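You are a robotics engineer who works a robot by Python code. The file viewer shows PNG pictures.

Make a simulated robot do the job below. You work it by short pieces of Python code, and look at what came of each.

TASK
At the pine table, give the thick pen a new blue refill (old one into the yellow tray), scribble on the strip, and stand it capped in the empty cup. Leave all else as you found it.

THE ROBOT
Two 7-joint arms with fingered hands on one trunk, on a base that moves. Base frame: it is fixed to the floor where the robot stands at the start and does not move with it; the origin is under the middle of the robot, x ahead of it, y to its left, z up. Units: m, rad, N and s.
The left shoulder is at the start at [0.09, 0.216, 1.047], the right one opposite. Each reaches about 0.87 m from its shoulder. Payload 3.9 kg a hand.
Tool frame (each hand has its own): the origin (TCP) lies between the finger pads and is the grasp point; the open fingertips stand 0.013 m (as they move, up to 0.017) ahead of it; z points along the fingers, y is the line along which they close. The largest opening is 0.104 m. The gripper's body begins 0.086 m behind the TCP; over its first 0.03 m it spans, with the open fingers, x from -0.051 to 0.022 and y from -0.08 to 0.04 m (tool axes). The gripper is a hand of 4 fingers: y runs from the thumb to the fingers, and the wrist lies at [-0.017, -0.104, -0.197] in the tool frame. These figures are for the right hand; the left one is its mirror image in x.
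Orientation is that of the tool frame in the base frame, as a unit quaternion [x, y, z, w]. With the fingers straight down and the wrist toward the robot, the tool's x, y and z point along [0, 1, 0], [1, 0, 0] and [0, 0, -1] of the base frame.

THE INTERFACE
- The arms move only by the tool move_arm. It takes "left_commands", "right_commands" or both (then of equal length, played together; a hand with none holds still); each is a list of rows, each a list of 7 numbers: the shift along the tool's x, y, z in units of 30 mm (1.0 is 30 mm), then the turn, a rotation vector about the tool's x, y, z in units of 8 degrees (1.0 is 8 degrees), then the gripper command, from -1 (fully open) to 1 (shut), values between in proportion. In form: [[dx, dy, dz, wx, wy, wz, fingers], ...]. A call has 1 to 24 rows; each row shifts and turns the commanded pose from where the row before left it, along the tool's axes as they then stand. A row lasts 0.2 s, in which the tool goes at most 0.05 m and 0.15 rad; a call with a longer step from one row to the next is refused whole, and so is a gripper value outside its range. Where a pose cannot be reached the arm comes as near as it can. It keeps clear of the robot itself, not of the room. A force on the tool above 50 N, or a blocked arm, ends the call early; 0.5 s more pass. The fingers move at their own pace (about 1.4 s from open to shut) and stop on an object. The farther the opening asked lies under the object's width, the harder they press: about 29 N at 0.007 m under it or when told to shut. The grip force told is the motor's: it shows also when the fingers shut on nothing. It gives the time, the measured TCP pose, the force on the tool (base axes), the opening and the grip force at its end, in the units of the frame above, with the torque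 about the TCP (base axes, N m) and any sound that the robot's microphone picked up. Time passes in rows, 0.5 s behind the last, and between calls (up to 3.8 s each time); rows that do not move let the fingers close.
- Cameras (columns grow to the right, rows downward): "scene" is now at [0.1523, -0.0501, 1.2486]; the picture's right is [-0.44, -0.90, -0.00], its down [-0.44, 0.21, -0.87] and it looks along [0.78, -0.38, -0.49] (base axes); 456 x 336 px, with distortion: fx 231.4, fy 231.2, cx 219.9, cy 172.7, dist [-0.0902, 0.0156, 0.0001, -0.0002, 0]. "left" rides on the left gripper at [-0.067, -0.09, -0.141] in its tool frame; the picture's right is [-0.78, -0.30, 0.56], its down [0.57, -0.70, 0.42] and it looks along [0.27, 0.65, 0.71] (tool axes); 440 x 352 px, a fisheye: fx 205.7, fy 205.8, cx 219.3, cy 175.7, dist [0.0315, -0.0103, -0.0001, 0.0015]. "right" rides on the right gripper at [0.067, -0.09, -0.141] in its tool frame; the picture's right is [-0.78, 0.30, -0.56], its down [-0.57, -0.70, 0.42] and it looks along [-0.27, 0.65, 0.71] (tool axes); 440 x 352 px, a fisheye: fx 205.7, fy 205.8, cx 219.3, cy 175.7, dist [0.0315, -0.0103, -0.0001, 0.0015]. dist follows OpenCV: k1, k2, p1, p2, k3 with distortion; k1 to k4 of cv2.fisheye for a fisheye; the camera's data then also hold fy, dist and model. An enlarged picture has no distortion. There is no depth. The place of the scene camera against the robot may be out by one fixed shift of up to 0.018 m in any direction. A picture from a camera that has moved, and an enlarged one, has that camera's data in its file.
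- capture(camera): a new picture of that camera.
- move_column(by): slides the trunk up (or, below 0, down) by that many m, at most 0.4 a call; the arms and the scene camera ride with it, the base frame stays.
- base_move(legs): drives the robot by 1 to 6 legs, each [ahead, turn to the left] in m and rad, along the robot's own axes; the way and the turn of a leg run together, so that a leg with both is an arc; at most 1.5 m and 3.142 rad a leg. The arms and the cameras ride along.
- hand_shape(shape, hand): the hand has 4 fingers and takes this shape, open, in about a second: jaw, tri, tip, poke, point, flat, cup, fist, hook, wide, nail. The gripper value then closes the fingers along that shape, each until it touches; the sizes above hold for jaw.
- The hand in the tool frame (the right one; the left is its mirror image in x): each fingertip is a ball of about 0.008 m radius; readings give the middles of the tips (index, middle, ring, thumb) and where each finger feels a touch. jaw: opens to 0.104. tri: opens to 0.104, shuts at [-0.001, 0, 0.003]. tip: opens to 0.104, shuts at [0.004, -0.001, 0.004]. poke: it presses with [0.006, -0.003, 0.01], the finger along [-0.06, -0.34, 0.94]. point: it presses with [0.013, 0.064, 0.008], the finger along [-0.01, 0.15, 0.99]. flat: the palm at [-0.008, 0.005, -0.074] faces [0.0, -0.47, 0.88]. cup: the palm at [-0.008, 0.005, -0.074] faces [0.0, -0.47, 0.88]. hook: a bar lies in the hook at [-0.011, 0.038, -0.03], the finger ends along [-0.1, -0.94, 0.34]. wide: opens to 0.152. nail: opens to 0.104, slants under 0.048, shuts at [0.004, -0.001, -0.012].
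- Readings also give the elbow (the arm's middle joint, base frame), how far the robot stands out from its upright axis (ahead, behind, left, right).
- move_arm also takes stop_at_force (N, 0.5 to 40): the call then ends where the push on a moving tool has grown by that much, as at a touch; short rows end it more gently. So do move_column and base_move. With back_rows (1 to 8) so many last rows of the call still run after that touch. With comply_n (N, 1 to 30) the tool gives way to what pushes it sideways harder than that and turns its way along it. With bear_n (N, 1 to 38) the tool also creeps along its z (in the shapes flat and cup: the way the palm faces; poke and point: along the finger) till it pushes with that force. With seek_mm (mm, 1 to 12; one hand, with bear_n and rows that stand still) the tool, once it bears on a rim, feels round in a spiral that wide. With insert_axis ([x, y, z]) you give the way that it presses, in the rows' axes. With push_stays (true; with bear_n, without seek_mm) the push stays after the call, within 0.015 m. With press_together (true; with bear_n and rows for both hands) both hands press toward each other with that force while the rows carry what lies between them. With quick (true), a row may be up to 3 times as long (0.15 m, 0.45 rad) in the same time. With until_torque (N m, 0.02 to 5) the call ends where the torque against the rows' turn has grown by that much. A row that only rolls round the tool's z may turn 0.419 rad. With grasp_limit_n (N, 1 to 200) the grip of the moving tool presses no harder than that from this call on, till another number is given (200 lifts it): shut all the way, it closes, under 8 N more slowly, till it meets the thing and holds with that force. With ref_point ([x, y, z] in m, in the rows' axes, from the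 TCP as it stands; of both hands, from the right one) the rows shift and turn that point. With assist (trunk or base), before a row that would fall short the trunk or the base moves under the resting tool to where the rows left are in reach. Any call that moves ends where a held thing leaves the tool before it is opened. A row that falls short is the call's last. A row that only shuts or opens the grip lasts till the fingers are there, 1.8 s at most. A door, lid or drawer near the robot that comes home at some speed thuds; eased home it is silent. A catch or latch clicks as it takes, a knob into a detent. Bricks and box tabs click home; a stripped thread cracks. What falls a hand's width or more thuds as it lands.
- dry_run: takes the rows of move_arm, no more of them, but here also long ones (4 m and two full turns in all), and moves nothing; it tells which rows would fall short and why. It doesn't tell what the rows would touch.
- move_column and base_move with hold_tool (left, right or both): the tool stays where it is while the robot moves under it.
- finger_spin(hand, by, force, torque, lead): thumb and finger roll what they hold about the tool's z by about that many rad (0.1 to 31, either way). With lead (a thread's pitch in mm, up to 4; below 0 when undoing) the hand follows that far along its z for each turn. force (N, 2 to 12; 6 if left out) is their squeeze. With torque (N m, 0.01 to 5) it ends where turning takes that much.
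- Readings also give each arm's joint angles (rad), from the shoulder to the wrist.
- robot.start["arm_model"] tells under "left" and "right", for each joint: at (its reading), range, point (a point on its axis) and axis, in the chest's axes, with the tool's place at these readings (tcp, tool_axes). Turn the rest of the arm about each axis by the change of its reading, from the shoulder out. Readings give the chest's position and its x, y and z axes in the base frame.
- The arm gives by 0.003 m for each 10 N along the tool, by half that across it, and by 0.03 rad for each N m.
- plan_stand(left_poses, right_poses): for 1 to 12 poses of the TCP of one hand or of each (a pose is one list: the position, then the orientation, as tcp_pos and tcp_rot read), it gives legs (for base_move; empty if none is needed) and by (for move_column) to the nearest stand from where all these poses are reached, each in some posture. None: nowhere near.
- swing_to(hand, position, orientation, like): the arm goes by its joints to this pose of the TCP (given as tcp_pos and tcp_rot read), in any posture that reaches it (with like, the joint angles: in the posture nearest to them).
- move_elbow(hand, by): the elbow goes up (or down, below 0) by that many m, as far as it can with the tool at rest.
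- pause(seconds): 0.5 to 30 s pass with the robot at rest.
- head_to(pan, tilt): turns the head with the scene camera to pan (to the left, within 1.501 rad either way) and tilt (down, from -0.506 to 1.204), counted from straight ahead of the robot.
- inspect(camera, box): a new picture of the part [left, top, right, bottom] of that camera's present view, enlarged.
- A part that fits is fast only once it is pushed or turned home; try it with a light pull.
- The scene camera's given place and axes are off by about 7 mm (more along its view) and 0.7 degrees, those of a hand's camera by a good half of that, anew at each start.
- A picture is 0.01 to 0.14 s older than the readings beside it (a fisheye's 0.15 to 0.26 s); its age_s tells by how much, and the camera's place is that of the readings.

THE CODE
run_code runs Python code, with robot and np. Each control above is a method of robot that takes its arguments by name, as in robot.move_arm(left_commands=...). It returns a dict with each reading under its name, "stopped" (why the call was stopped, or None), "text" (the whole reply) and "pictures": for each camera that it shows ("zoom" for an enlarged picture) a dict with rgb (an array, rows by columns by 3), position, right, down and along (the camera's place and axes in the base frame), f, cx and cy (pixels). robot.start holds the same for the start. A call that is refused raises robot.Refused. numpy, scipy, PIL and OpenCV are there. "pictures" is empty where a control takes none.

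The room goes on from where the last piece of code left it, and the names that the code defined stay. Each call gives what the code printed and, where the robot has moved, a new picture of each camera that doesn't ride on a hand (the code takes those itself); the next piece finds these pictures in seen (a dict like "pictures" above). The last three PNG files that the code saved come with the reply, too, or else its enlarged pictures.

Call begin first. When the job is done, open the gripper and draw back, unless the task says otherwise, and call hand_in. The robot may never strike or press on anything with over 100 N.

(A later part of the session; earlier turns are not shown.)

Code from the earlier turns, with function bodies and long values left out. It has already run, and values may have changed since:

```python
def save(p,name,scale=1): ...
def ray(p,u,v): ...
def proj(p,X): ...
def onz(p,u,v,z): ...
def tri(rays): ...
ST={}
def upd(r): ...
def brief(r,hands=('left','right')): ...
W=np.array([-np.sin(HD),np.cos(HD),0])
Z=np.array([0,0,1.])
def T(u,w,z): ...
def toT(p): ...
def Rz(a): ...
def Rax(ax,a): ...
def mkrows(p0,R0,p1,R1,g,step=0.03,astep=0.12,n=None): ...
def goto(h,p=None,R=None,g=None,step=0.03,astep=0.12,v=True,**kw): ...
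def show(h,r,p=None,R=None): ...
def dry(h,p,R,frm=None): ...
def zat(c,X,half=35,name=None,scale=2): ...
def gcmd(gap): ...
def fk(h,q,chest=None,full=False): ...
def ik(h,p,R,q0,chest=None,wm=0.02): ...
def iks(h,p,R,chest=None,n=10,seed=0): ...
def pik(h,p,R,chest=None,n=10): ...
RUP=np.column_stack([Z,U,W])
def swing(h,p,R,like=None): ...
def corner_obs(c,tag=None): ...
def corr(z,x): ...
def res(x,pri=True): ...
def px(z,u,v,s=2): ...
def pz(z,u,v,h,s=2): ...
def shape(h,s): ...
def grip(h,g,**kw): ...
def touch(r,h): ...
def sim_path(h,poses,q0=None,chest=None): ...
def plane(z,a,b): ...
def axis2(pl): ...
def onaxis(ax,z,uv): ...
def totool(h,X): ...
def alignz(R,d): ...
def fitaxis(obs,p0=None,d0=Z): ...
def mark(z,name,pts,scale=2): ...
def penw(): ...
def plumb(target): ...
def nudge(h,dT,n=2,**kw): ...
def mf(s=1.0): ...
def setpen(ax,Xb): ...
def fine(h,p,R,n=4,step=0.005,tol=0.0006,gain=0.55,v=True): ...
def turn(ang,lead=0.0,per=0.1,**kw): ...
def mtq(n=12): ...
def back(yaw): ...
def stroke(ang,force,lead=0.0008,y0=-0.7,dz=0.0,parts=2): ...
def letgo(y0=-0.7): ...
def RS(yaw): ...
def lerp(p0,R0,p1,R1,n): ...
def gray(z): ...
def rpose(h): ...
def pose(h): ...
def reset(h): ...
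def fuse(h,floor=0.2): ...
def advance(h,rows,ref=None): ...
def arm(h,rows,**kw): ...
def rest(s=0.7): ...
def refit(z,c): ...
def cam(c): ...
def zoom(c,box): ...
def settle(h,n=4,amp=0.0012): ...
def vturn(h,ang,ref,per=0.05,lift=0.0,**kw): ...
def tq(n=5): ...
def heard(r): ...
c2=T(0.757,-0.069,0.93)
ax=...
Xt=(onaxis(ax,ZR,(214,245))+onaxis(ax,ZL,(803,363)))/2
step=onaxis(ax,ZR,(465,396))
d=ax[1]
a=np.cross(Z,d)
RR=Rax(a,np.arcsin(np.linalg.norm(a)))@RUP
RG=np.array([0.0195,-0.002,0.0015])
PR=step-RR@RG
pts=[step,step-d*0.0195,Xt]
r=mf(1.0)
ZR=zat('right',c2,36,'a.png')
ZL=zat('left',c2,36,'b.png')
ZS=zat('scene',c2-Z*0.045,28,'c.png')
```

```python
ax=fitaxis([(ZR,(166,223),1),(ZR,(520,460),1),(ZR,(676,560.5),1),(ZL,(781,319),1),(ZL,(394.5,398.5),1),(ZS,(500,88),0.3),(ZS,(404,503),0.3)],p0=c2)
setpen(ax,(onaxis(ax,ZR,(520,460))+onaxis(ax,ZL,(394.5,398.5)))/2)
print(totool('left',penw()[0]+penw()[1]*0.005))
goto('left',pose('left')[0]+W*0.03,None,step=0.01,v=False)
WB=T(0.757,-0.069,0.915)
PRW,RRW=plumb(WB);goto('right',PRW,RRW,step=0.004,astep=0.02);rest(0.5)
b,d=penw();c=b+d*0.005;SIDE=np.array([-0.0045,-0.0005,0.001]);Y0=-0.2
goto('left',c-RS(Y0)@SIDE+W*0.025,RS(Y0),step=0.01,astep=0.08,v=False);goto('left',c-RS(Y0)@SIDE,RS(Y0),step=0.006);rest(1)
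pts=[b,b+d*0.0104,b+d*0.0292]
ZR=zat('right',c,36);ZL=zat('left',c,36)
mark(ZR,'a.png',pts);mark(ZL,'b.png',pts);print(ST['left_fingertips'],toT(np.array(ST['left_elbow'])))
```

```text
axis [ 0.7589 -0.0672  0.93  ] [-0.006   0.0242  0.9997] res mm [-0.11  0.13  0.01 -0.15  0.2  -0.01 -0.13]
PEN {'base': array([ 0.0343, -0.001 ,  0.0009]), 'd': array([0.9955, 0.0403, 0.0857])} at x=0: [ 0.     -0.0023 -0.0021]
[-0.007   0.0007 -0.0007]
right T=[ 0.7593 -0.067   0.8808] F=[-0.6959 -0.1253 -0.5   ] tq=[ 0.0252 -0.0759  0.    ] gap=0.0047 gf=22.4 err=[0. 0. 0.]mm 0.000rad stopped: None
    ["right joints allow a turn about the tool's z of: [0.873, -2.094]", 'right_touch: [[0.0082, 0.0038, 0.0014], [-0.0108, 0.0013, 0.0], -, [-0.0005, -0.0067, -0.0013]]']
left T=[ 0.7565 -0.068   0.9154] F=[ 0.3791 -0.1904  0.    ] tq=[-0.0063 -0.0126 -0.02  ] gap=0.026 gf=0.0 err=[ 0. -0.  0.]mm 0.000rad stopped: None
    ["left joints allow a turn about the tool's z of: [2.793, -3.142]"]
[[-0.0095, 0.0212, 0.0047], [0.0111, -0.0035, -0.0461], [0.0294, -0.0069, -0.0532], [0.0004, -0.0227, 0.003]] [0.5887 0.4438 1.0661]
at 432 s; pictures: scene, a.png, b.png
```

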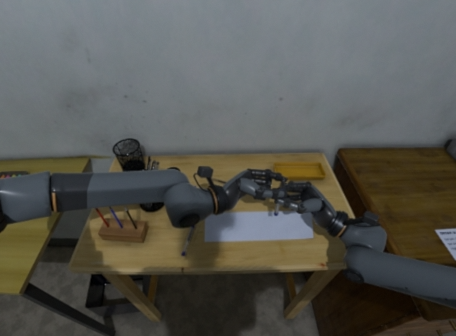

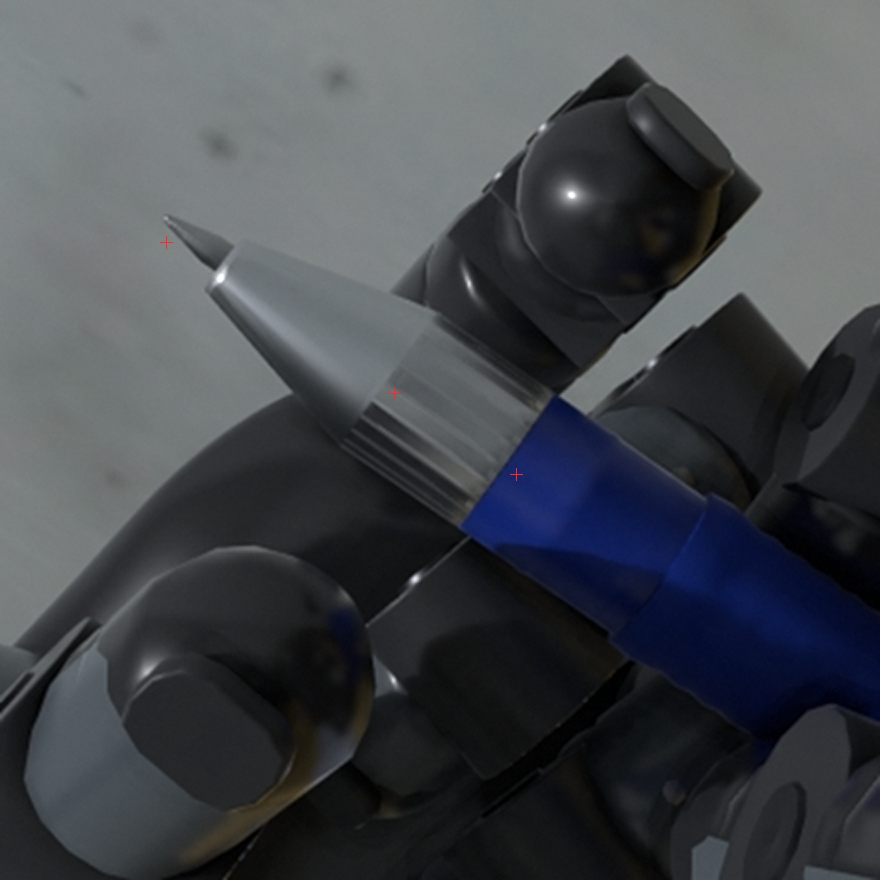

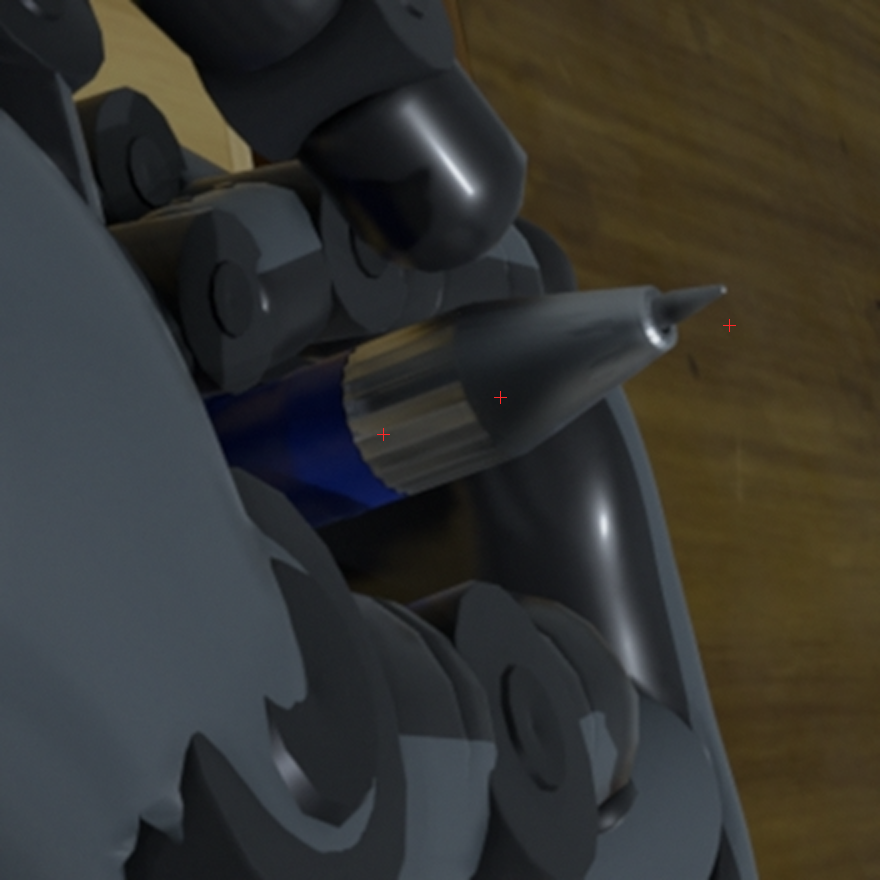

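```python
I,e1=tri([px(ZR,620,195),px(ZL,432,178)]);Th,e2=tri([px(ZR,258,660),px(ZL,528,692)]);Bc,e3=tri([px(ZR,448,420),px(ZL,439,399)])
print('index',totool('left',I),e1,'thumb',totool('left',Th),e2,'band',totool('left',Bc),e3)
off=Bc-(I+Th)/2;print('band - mid (T)',toT(off)*1000)
Rl=pose('left')[1];mv=toT(off+Rl[:,2]*0.0022+Rl[:,1]*0.0003-Z*0.0003);print(mv)
nudge('left',mv,n=1);rest(0.5)
r=arm('left',[[0,0,0,0,0,0,1.0]],grasp_limit_n=10);r=mf(0.5);print(r['left_fingertips'])
r=arm('left',[[0,0,0,0,0,0,1.0]],grasp_limit_n=18);r=mf(0.8);print(r['left_fingertips'])
ZR=zat('right',c,36,'a.png');ZL=zat('left',c,36,'b.png')
```

```text
index [-0.0102  0.02    0.0039] [0.00029450538718193037, 0.0002945053871821415] thumb [-0.0018 -0.0221  0.0032] [0.0005902333596611601, 0.0005902333596613301] band [-0.0057 -0.0002 -0.0003] [0.00017780089948491105, 0.00017780089948491018]
band - mid (T) [ 1.4382  3.6391 -0.5939]
[ 0.0013  0.0014 -0.001 ]
meanF L [ 0.0082 -0.7558  0.95  ] R [0.1095 1.1319 0.17  ] L [ 0.758  -0.0666  0.9144] R [ 0.7594 -0.067   0.8807] gaps 0.0059 0.0005 gf 10.3 15.4
    ['left_touch: [[-0.0041, 0.0029, 0.0032], -, -, [-0.0011, -0.0059, 0.003]]'] ['right_touch: [[0.0069, 0.003, -0.0039], -, [-0.0338, 0.0053, -0.0335], -]']
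[[-0.0069, 0.0073, 0.0043], [0.0119, -0.0028, -0.0553], [0.0301, -0.0063, -0.0624], [0.0018, -0.0125, 0.0026]]
meanF L [-0.978  -0.5137  1.77  ] R [ 0.9781  0.5454 -0.06  ] L [ 0.758  -0.0666  0.9144] R [ 0.7594 -0.067   0.8807] gaps 0.0047 0.0 gf 18.1 15.6
    ['left_touch: [[-0.0056, 0.0029, 0.0044], -, -, [0.0003, -0.0078, 0.0029]]'] ['right_touch: [[0.0068, 0.0029, -0.0032], -, [-0.0343, 0.0061, -0.0317], -]']
[[-0.0069, 0.0073, 0.0043], [0.0112, -0.0013, -0.0573], [0.0299, -0.0039, -0.064], [0.002, -0.0125, 0.0028]]
at 436 s; pictures: scene, a.png, b.png
```

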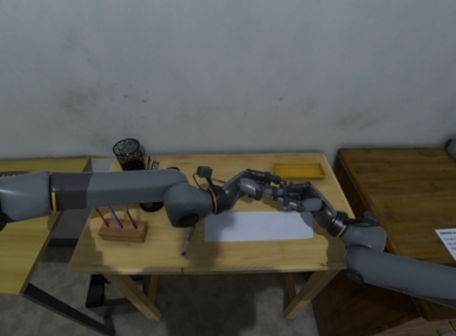

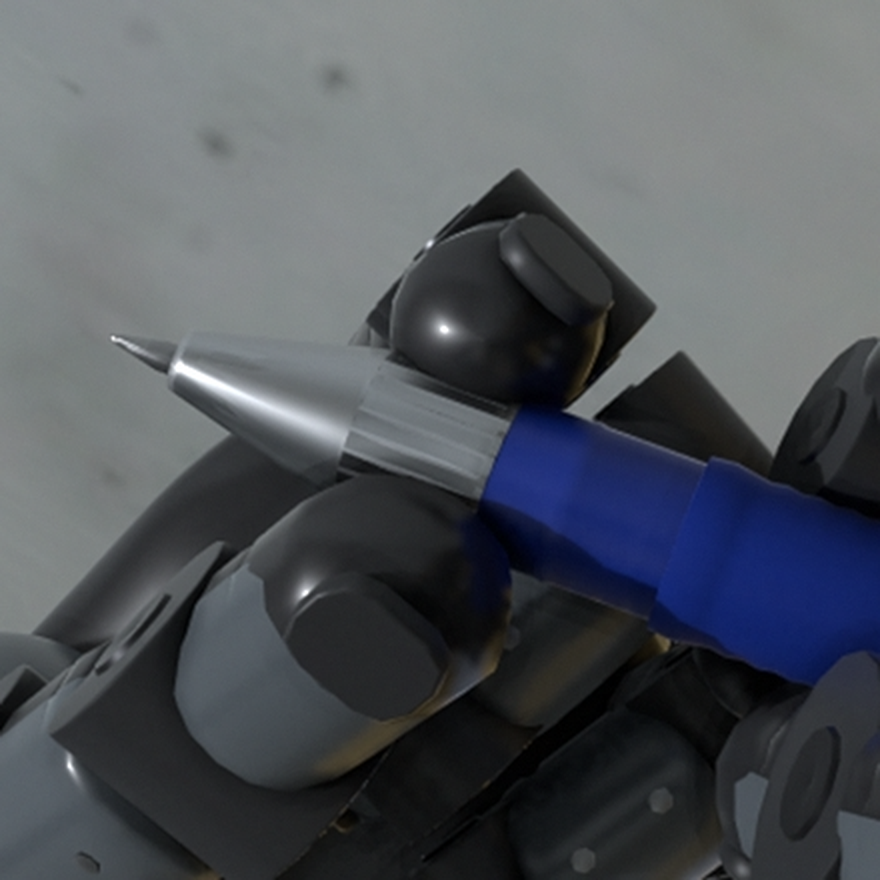

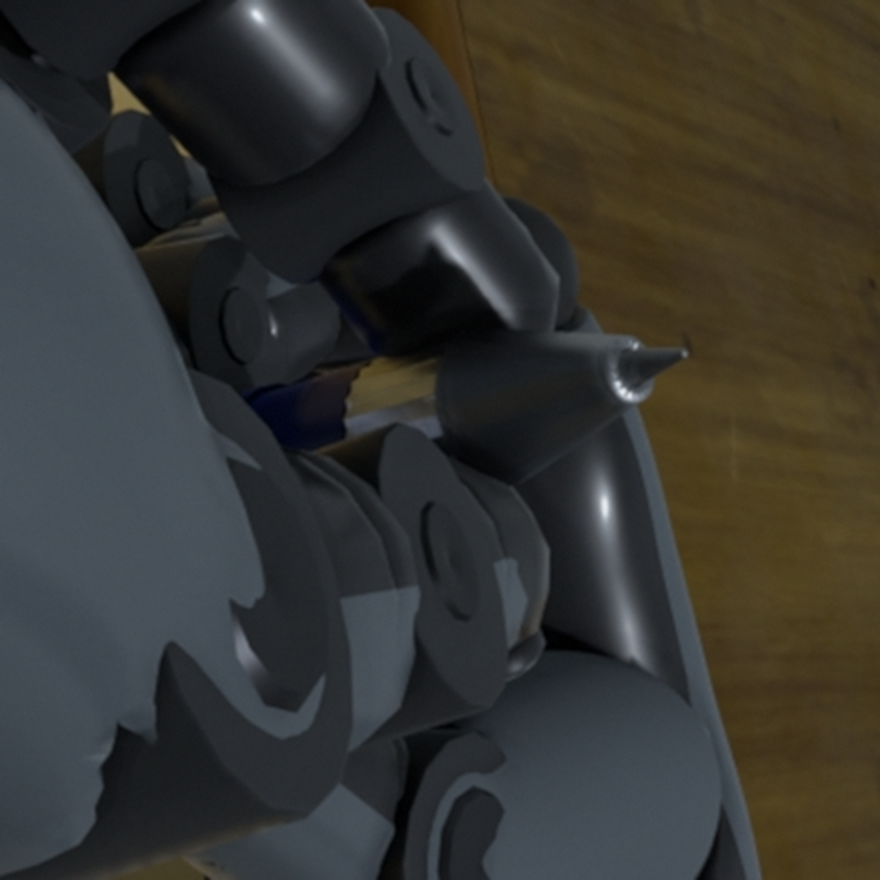

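```python
r=arm('right',[[0,0,0,0,0,0,gcmd(g)] for g in np.linspace(0.0,0.04,8)]);r=mf(0.5)
goto('right',pose('right')[0]-W*0.06,RUP,step=0.008,v=False);r=mf(0.8);print(r['left_fingertips'])
ZR=zat('right',c-Z*0.03,70,'a.png');ZL=zat('left',c,36,'b.png');ZS=zat('scene',c-Z*0.045,28,'c.png')
```

```text
meanF L [-0.1711 -0.1831  0.26  ] R [ 0.0631 -0.095   0.64  ] L [ 0.758  -0.0666  0.9142] R [ 0.7594 -0.067   0.8807] gaps 0.0051 0.0405 gf 18.0 0.0
    ['left_touch: [[-0.0059, 0.0029, 0.0036], -, -, [-0.0019, -0.0073, 0.0019]]'] []
meanF L [ 0.1797 -0.2881  0.05  ] R [0.0545 0.4078 0.23  ] L [ 0.758  -0.0666  0.9142] R [ 0.7595 -0.1268  0.8806] gaps 0.0041 0.0405 gf 17.8 0.1
    ['left_touch: [[-0.0061, 0.0029, 0.0032], -, -, [-0.0012, -0.0072, 0.0021]]'] []
[[-0.0069, 0.0073, 0.0043], [0.0112, -0.0013, -0.0573], [0.0299, -0.0039, -0.064], [0.0003, -0.0132, 0.0028]]
at 443 s; pictures: scene, a.png, b.png, c.png
```

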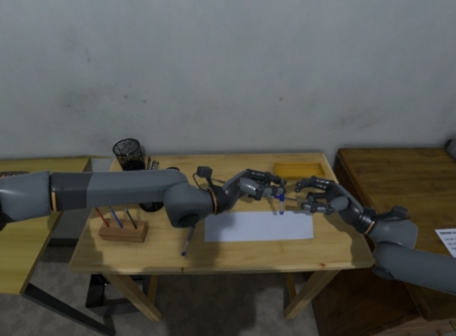

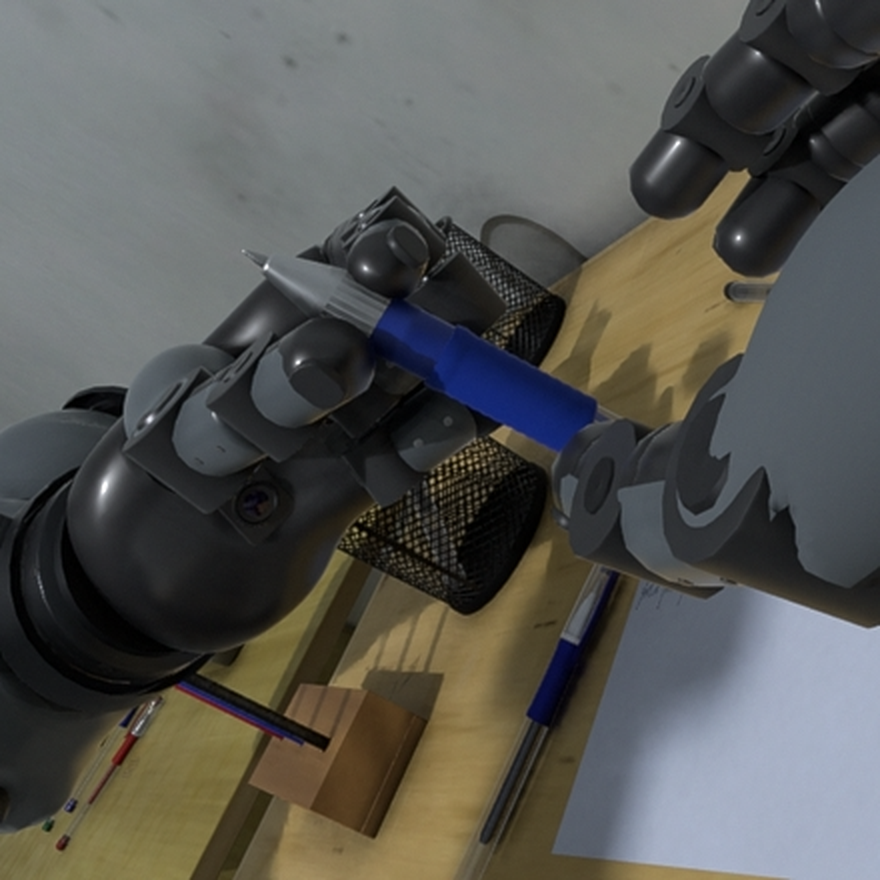

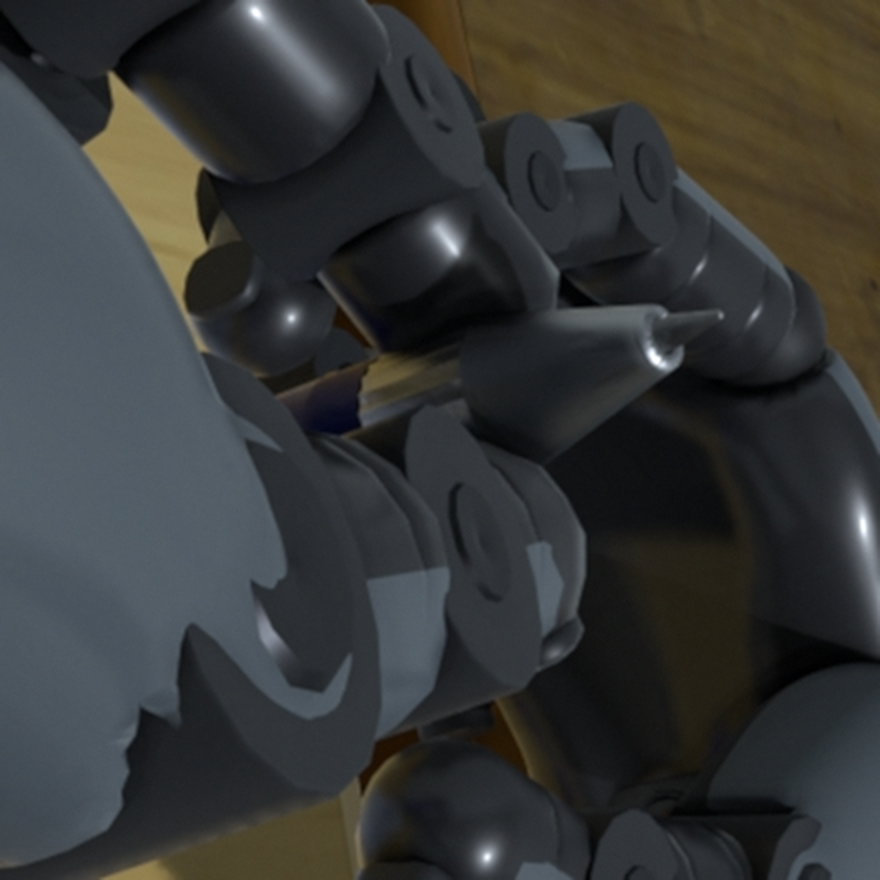

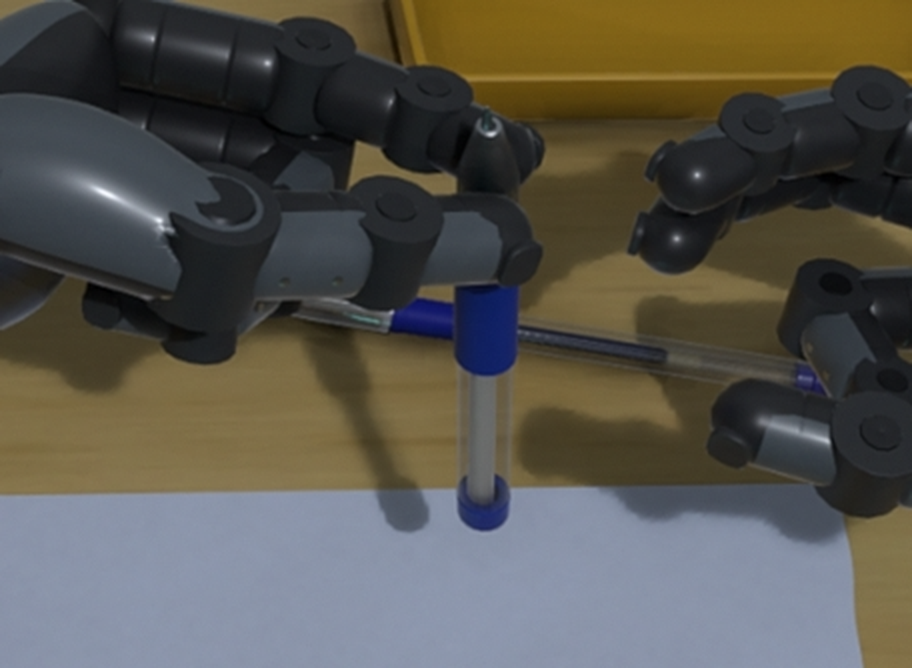

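```python
ax=fitaxis([(ZR,(243,252),1),(ZR,(442,355),1),(ZR,(579,426),1),(ZL,(723,314),1),(ZL,(505,392),0.5),(ZS,(487,110),0.4),(ZS,(484,504),0.6)],p0=c)
step=onaxis(ax,ZR,(442,355));d=ax[1]
pl,Rl=pose('left');SIDE=np.array([-0.0035,-0.0022,0.003]);print('band',totool('left',step+d*0.018))
stepL=Rl.T@(step-pl);dL=Rl.T@d
a=np.cross(d,Z);R2=Rax(a,np.arcsin(np.linalg.norm(a)))@Rl
c=T(0.757,-0.069,0.92);goto('left',c-R2@SIDE,R2,step=0.004,astep=0.03)
pl,Rl=pose('left');step=pl+Rl@stepL;d=Rl@dL
RG=np.array([0.0195,-0.003,0.0035]);PR=step-RUP@RG
goto('right',PR-W*0.02,RUP,step=0.01,g=gcmd(0.03),v=False);goto('right',PR,RUP,step=0.005);r=mf(0.8);print(r['right_fingertips'])
pts=[step,step-d*0.0195,step+d*0.042,step-d*0.087]
ZR=zat('right',step-d*0.01,50);ZS=zat('scene',c-Z*0.045,28);mark(ZR,'a.png',pts);mark(ZS,'b.png',pts)
```

```text
axis [ 0.7563 -0.0669  0.9199] [0.0024 0.1773 0.9841] res mm [ 0.14  0.04 -0.02  0.12  0.12 -0.28 -0.  ]
band [-0.0039 -0.0028  0.0008]
left T=[ 0.7587 -0.0656  0.9166] F=[ 0.6027  1.0425 -0.1   ] tq=[ 0.0253 -0.0127 -0.03  ] gap=0.0041 gf=18.5 err=[ 0.  0. -0.]mm 0.000rad stopped: None
    ["left joints allow a turn about the tool's z of: [2.967, -0.175]", 'left_touch: [[-0.006, 0.0033, 0.0041], -, -, [-0.0021, -0.0071, 0.0028]]']
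right T=[ 0.76   -0.0704  0.8834] F=[-0.5999  0.5386 -0.3   ] tq=[-0.0158 -0.0158  0.01  ] gap=0.0288 gf=0.1 err=[ 0.  0. -0.]mm 0.000rad stopped: None
    ["right joints allow a turn about the tool's z of: [0.873, -6.109]"]
meanF L [ 0.3476 -0.1587 -0.49  ] R [ 0.1924 -0.2628 -0.16  ] L [ 0.7588 -0.0658  0.9167] R [ 0.7602 -0.0703  0.8833] gaps 0.0041 0.0288 gf 18.3 0.0
    ['left_touch: [[-0.0059, 0.0032, 0.0038], -, -, [-0.0016, -0.007, 0.0026]]'] []
[[0.0091, 0.0213, 0.0037], [-0.011, 0.023, 0.0041], [-0.0296, -0.0069, -0.0538], [-0.0002, -0.024, 0.0029]]
at 448 s; pictures: scene, a.png, b.png
```

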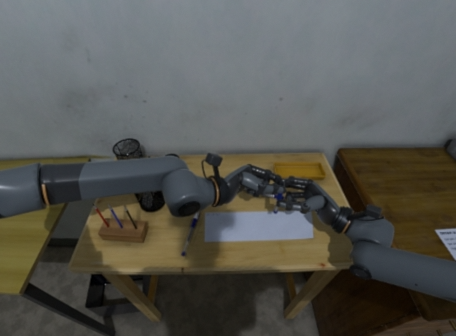

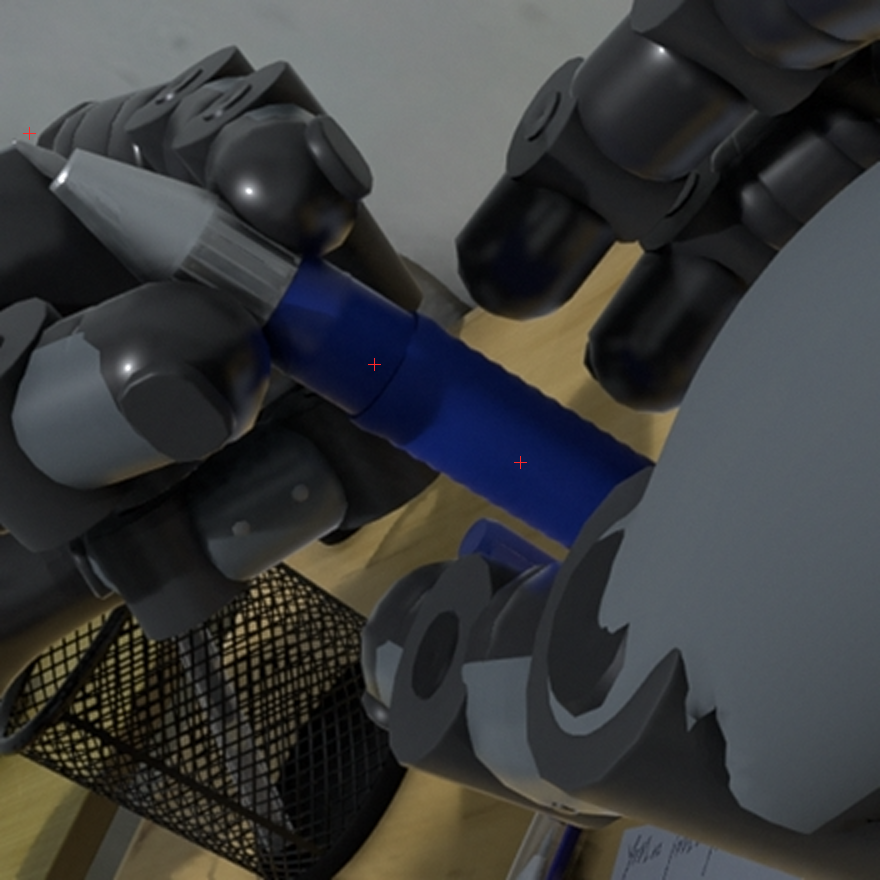

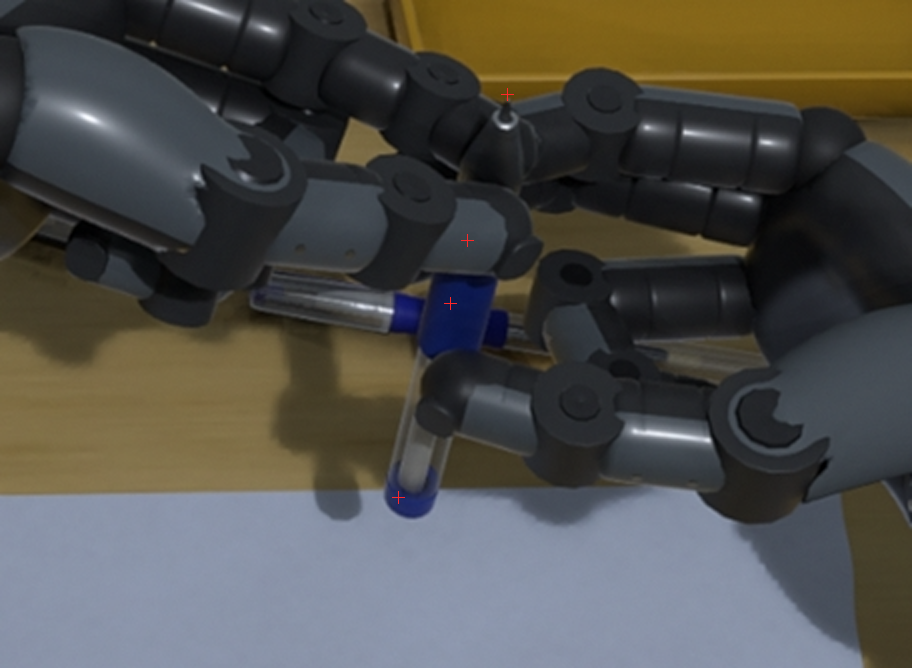

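```python
pr,Rr=pose('right');print((proj(ZS,pr+Rr@np.array([-0.0002,-0.024,0.0029]))+.5)*2-.5)
nudge('right',(0.0003,-0.0012,0),n=1)
r=arm('right',[[0,0,0,0,0,0,1.0]],grasp_limit_n=10);r=mf(0.8);print(r['right_fingertips'])
r=mf(0.5)
ZR=zat('right',step+d*0.01,40,'a.png');ZS=zat('scene',c-Z*0.045,28);mark(ZS,'b.png',pts)
```

```text
[472.3423 385.6648]
meanF L [ 0.6878 -0.8993 -0.2   ] R [-0.8997  0.8712  0.54  ] L [ 0.7588 -0.0658  0.9167] R [ 0.7606 -0.0714  0.8832] gaps 0.0042 0.0079 gf 18.2 10.0
    ['left_touch: [[-0.0063, 0.003, 0.0043], -, -, [-0.002, -0.0074, 0.0027]]'] ['right_touch: [[0.0085, 0.0047, 0.0011], [-0.0107, 0.0041, 0.0017], -, [-0.0003, -0.0074, -0.0007]]']
[[0.0068, 0.0079, 0.0043], [-0.0113, 0.009, 0.0033], [-0.0303, -0.0071, -0.0619], [0.0001, -0.014, 0.0022]]
meanF L [ 0.5902 -0.6683  0.07  ] R [-0.555   0.8801 -0.11  ] L [ 0.7588 -0.0658  0.9167] R [ 0.7606 -0.0714  0.8832] gaps 0.0042 0.0079 gf 17.9 9.8
    ['left_touch: [[-0.0058, 0.0033, 0.0042], -, -, [-0.0017, -0.0065, 0.003]]'] ['right_touch: [[0.0074, 0.0036, 0.0018], [-0.0108, 0.0043, 0.0004], -, [0.0009, -0.0078, 0.0004]]']
at 451 s; pictures: scene, a.png, b.png
```

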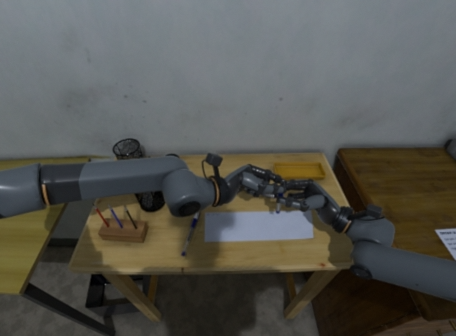

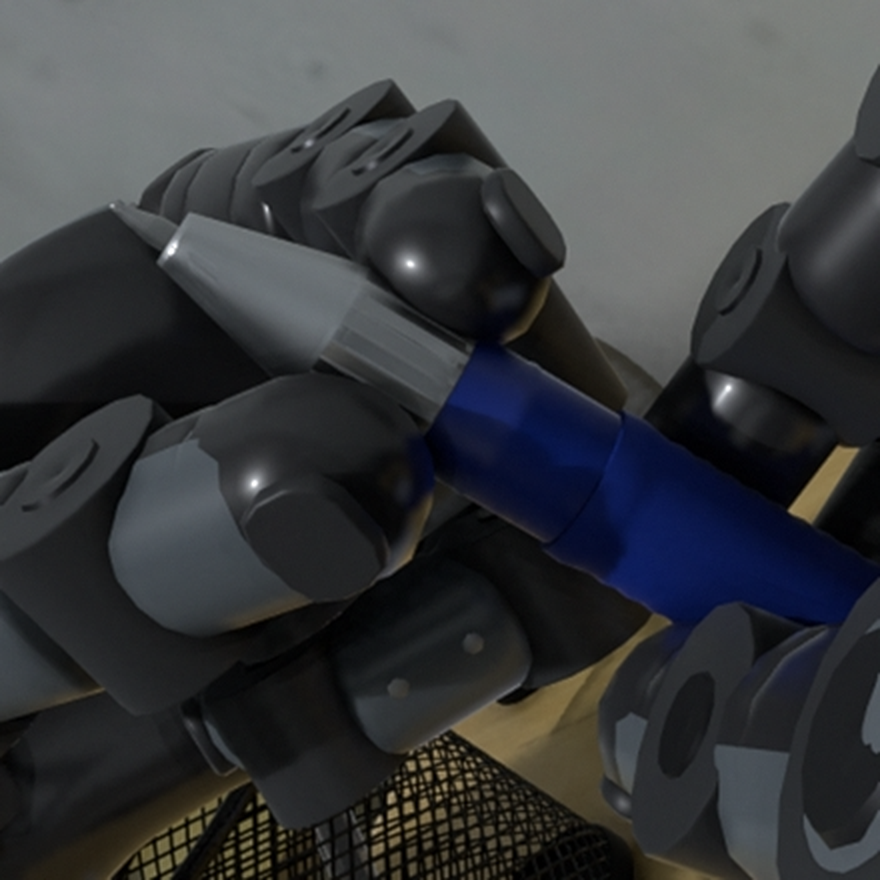

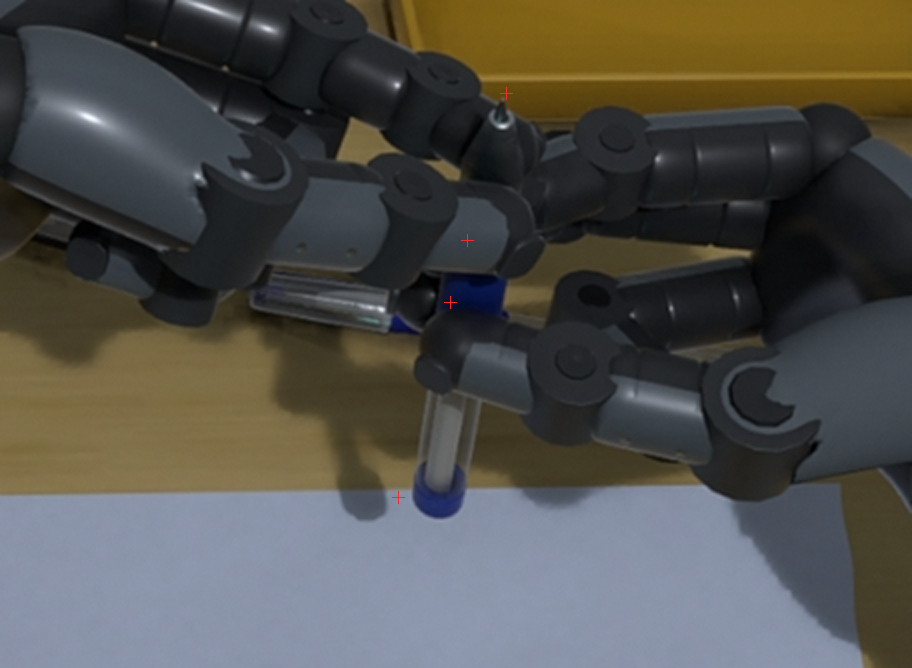

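```python
r=arm('right',[[0,0,0,0,0,0,gcmd(g)] for g in np.linspace(0.008,0.022,4)])
nudge('right',(0.0008,-0.0037,0),n=2)
r=arm('right',[[0,0,0,0,0,0,1.0]],grasp_limit_n=10);r=mf(0.8);print(r['right_fingertips'])
r=mf(0.5)
ZS=zat('scene',c-Z*0.045,28);mark(ZS,'b.png',pts)
```

```text
meanF L [ 0.9996  0.1943 -0.6   ] R [-0.4461 -0.1478  0.01  ] L [ 0.7588 -0.0658  0.9167] R [ 0.7611 -0.0749  0.8835] gaps 0.0042 0.0084 gf 18.1 10.0
    ['left_touch: [[-0.0057, 0.0026, 0.0042], -, -, [-0.0016, -0.007, 0.0027]]'] ['right_touch: [[0.007, 0.0048, 0.0061], [-0.0109, 0.005, 0.0069], -, [0.0004, -0.0071, 0.0047]]']
[[0.0081, 0.0102, 0.0041], [-0.0109, 0.0111, 0.003], [-0.0302, -0.0062, -0.0619], [0.0004, -0.0127, 0.0021]]
meanF L [ 0.9303  0.3083 -0.12  ] R [-0.8376  0.2386 -0.47  ] L [ 0.7588 -0.0658  0.9167] R [ 0.7611 -0.0749  0.8835] gaps 0.0042 0.0084 gf 18.1 9.9
    ['left_touch: [[-0.0063, 0.0028, 0.0046], -, -, [-0.0022, -0.0069, 0.0029]]'] ['right_touch: [[0.0075, 0.0058, 0.0058], [-0.0105, 0.0046, 0.0058], -, [0.0001, -0.0064, 0.0054]]']
at 456 s; pictures: scene, b.png
```

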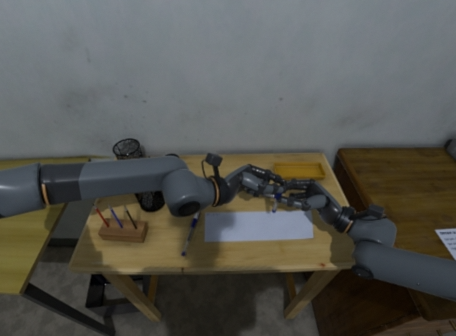

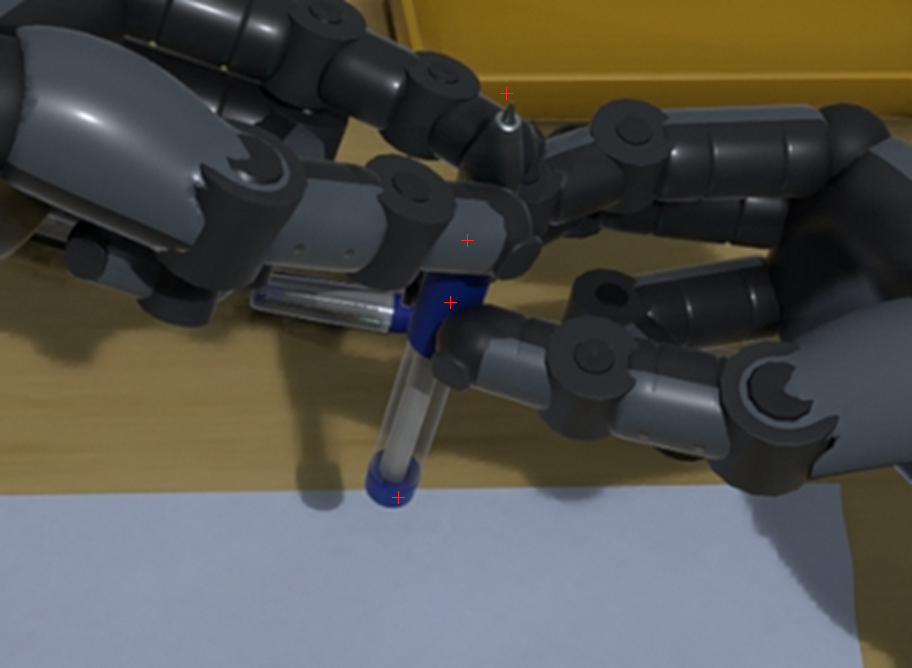

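```python
r=arm('right',[[0,0,0,0,0,0,gcmd(g)] for g in np.linspace(0.008,0.020,4)])
nudge('right',(-0.0003,0.0021,0),n=2);rest(0.8)
ZS=zat('scene',c-Z*0.045,28);mark(ZS,'a.png',pts)
r=arm('right',[[0,0,0,0,0,0,1.0]],grasp_limit_n=7);r=mf(0.8);print(r['right_fingertips'])
r=mf(0.5)
ZS=zat('scene',c-Z*0.045,28);mark(ZS,'b.png',pts)
```

```text
meanF L [ 0.6228 -0.0991 -0.21  ] R [-0.4992  0.2349 -0.16  ] L [ 0.7588 -0.0658  0.9167] R [ 0.7608 -0.073   0.8834] gaps 0.0042 0.0088 gf 18.1 7.1
    ['left_touch: [[-0.0064, 0.0027, 0.0042], -, -, [-0.0015, -0.007, 0.0026]]'] ['right_touch: [[0.0065, 0.0044, 0.0054], [-0.0111, 0.0053, 0.0049], -, [-0.0002, -0.0091, 0.0045]]']
[[0.0077, 0.0098, 0.0038], [-0.0103, 0.0108, 0.0039], [-0.0301, -0.0064, -0.0633], [-0.0003, -0.015, 0.0032]]
meanF L [ 0.3449  0.1354 -0.08  ] R [-0.499  0.393  0.32 ] L [ 0.7588 -0.0658  0.9167] R [ 0.7608 -0.073   0.8834] gaps 0.0042 0.0088 gf 18.1 6.9
    ['left_touch: [[-0.0058, 0.0036, 0.0038], -, -, [-0.0016, -0.0066, 0.0018]]'] ['right_touch: [[0.0066, 0.0036, 0.0055], [-0.0105, 0.0048, 0.0054], -, [-0.0001, -0.0089, 0.0035]]']
at 462 s; pictures: scene, a.png, b.png
```

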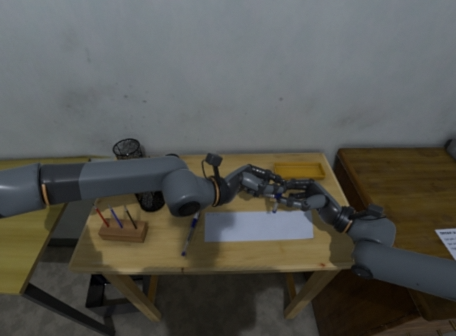

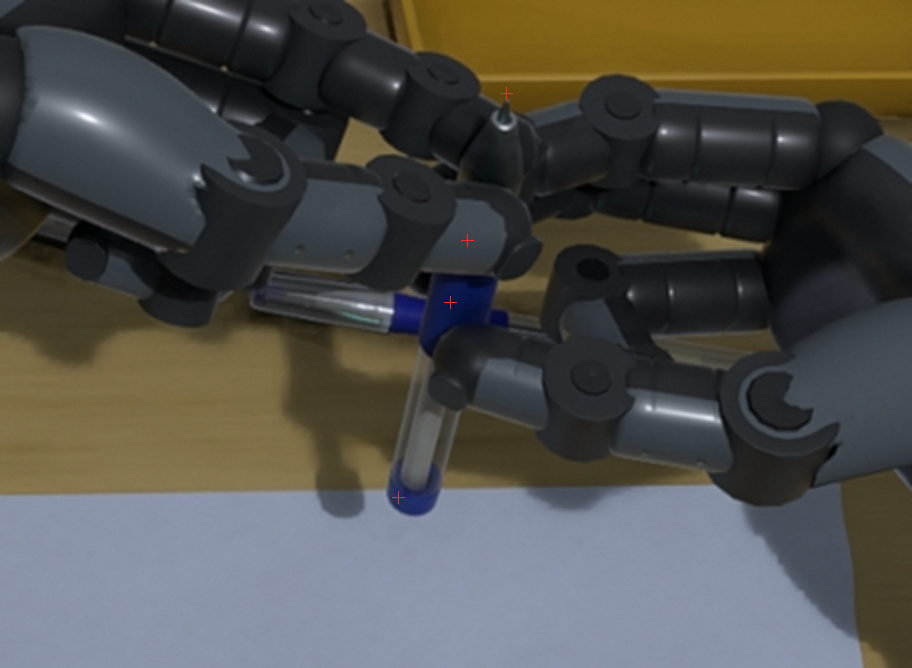

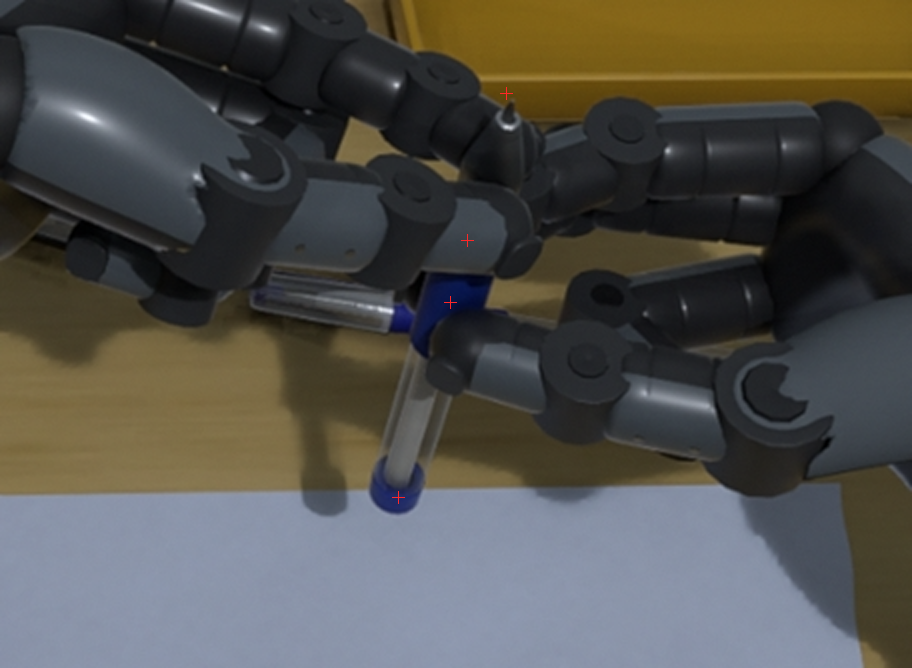

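```python
r=arm('right',[[0,0,0,0,0,0,gcmd(g)] for g in np.linspace(0.008,0.020,4)])
nudge('right',(0.0002,0.0009,0),n=1);rest(0.6)
r=arm('right',[[0,0,0,0,0,0,1.0]],grasp_limit_n=7);r=mf(0.8);print(r['right_fingertips'])
r=mf(0.5);r=mf(0.5)
ZS=zat('scene',c-Z*0.045,28);mark(ZS,'b.png',pts)
```

```text
meanF L [ 0.8694 -0.1438 -0.06  ] R [-0.7673  0.6306  0.41  ] L [ 0.7588 -0.0658  0.9167] R [ 0.7611 -0.0719  0.8837] gaps 0.0043 0.0073 gf 17.6 7.0
    ['left_touch: [[-0.0069, 0.0026, 0.004], -, -, [-0.0014, -0.0072, 0.0027]]'] ['right_touch: [[0.0079, 0.0045, 0.0024], [-0.0113, 0.0054, 0.0011], -, [0.0002, -0.008, -0.0005]]']
[[0.0072, 0.0096, 0.0042], [-0.0107, 0.0102, 0.0036], [-0.0303, -0.0055, -0.0636], [0.0, -0.0142, 0.0025]]
meanF L [ 0.8819 -0.2134 -0.16  ] R [-0.4548  0.3233 -0.16  ] L [ 0.7588 -0.0658  0.9167] R [ 0.7611 -0.0719  0.8837] gaps 0.0043 0.0073 gf 18.3 7.2
    ['left_touch: [[-0.0062, 0.0024, 0.0037], -, -, [-0.0016, -0.0077, 0.0032]]'] ['right_touch: [[0.0083, 0.0047, 0.0026], [-0.0113, 0.0055, 0.001], -, [-0.0001, -0.0077, 0.0001]]']
meanF L [ 0.6695 -0.4945 -0.26  ] R [-0.6848  0.7949  0.24  ] L [ 0.7588 -0.0658  0.9167] R [ 0.7611 -0.0719  0.8837] gaps 0.0043 0.0073 gf 18.0 6.9
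    ['left_touch: [[-0.0062, 0.0028, 0.0041], -, -, [-0.0019, -0.007, 0.0036]]'] ['right_touch: [[0.008, 0.0049, 0.0017], [-0.0111, 0.0049, 0.0009], -, [0.0, -0.0079, -0.0001]]']
at 468 s; pictures: scene, b.png
```

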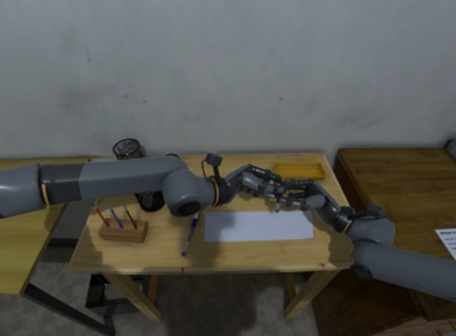

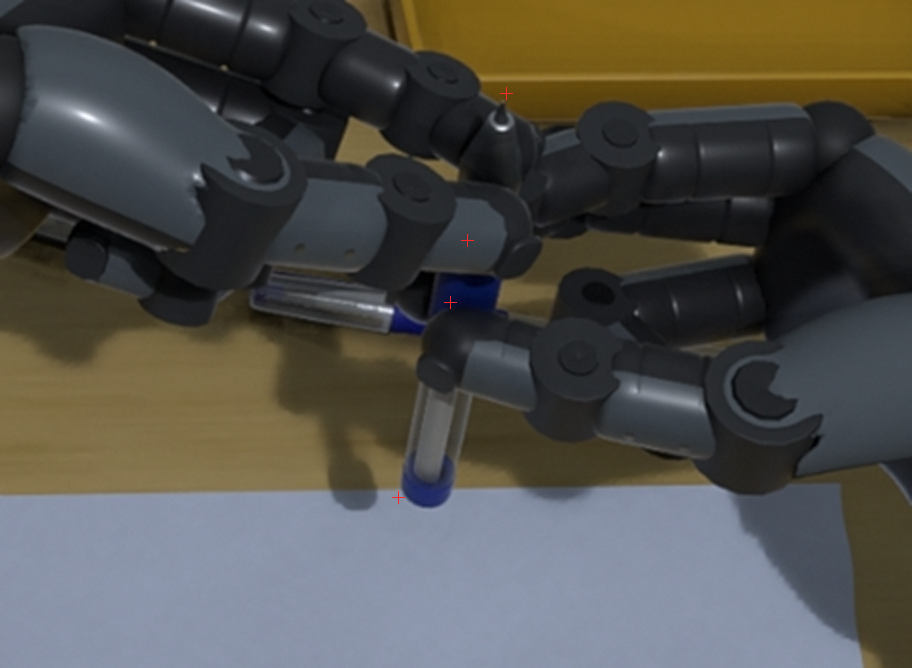

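```python
import ast,re
def touches(r,h):
    t=touch(r,h)
    if not t: return [None]*4
    return ast.literal_eval(re.sub(r'-(?=[,\]])','None',t[0].split(': ',1)[1]))
def tz(h,n=3):
    A=[]
    for i in range(n):
        r=upd(robot.pause(seconds=0.5));t=touches(r,h);A.append([x if x is not None else [np.nan]*3 for x in t])
    return np.mean(A,0)
sh=-0.0006
for k in range(7):
    arm('right',[[0,0,0,0,0,0,gcmd(g)] for g in np.linspace(0.008,0.020,4)])
    nudge('right',(0,sh,0),n=1);rest(0.6)
    arm('right',[[0,0,0,0,0,0,1.0]],grasp_limit_n=7)
    t=tz('right');zm=(t[0,2]+t[1,2])/4+t[3,2]/2;print(k,sh,t[[0,1,3],2],zm)
    if 0.0026<zm<0.0043: break
    sh=0.0003 if zm>0.0035 else -0.0003
r=mf(0.5);print(r['right_fingertips'])
```

```text
0 -0.0006 [0.0029 0.002  0.002 ] 0.0022416666666666665
1 -0.0003 [0.002  0.0019 0.0009] 0.0014083333333333333
2 -0.0003 [0.0031 0.0019 0.0029] 0.0027083333333333334
meanF L [-0.2942 -0.0659  0.23  ] R [ 0.0316 -0.0001 -0.17  ] L [ 0.7588 -0.0658  0.9167] R [ 0.7612 -0.0734  0.8834] gaps 0.0045 0.0093 gf 18.2 6.9
    ['left_touch: [[-0.0062, 0.004, 0.0033], -, -, [-0.0019, -0.0055, 0.0035]]'] ['right_touch: [[0.0086, 0.0045, 0.0029], [-0.011, 0.0061, 0.0024], -, [-0.0001, -0.0078, 0.0022]]']
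[[0.0078, 0.0109, 0.0041], [-0.0109, 0.0108, 0.004], [-0.03, -0.0046, -0.0632], [-0.0005, -0.014, 0.0032]]
at 485 s; pictures: scene
```

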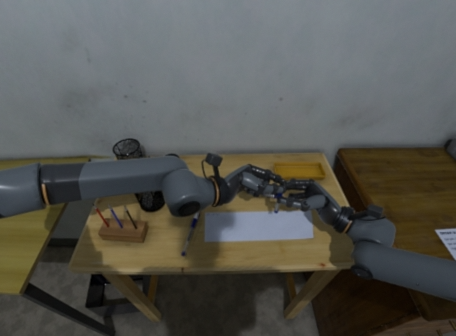

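```python
arm('right',[[0,0,0,0,0,0,1.0]],grasp_limit_n=20)
for k in range(3):
    t=tz('right',4);print(t[[0,1,3]].round(4).tolist(),ST['right_finger_gap'],ST['right_grip_force'])
r=mf(0.5);print(r['right_fingertips'])
ZR=zat('right',step+d*0.01,40,'a.png');ZS=zat('scene',c-Z*0.045,28);mark(ZS,'b.png',pts)
```

```text
[[0.0079, 0.005, 0.002], [-0.0113, 0.0058, 0.002], [-0.0001, -0.008, 0.002]] 0.0076 19.8
[[0.0078, 0.0053, 0.0021], [-0.0113, 0.0063, 0.0011], [0.0002, -0.0077, 0.0019]] 0.0076 20.0
[[0.0079, 0.0052, 0.002], [-0.0112, 0.0056, 0.0014], [0.0001, -0.0081, 0.0022]] 0.0076 20.3
meanF L [ 0.7261 -0.697  -0.17  ] R [-0.6381  0.3679 -0.1   ] L [ 0.7588 -0.0658  0.9167] R [ 0.7612 -0.0734  0.8834] gaps 0.0034 0.0076 gf 18.0 20.3
    ['left_touch: [[-0.0066, 0.0038, 0.004], -, -, [-0.0015, -0.0064, 0.0025]]'] ['right_touch: [[0.0082, 0.0046, 0.0022], [-0.0109, 0.0046, 0.0012], -, [0.0006, -0.0074, 0.0017]]']
[[0.0078, 0.0101, 0.0036], [-0.0115, 0.0104, 0.0034], [-0.0302, -0.0052, -0.064], [-0.0005, -0.0135, 0.0026]]
at 492 s; pictures: scene, a.png, b.png
```

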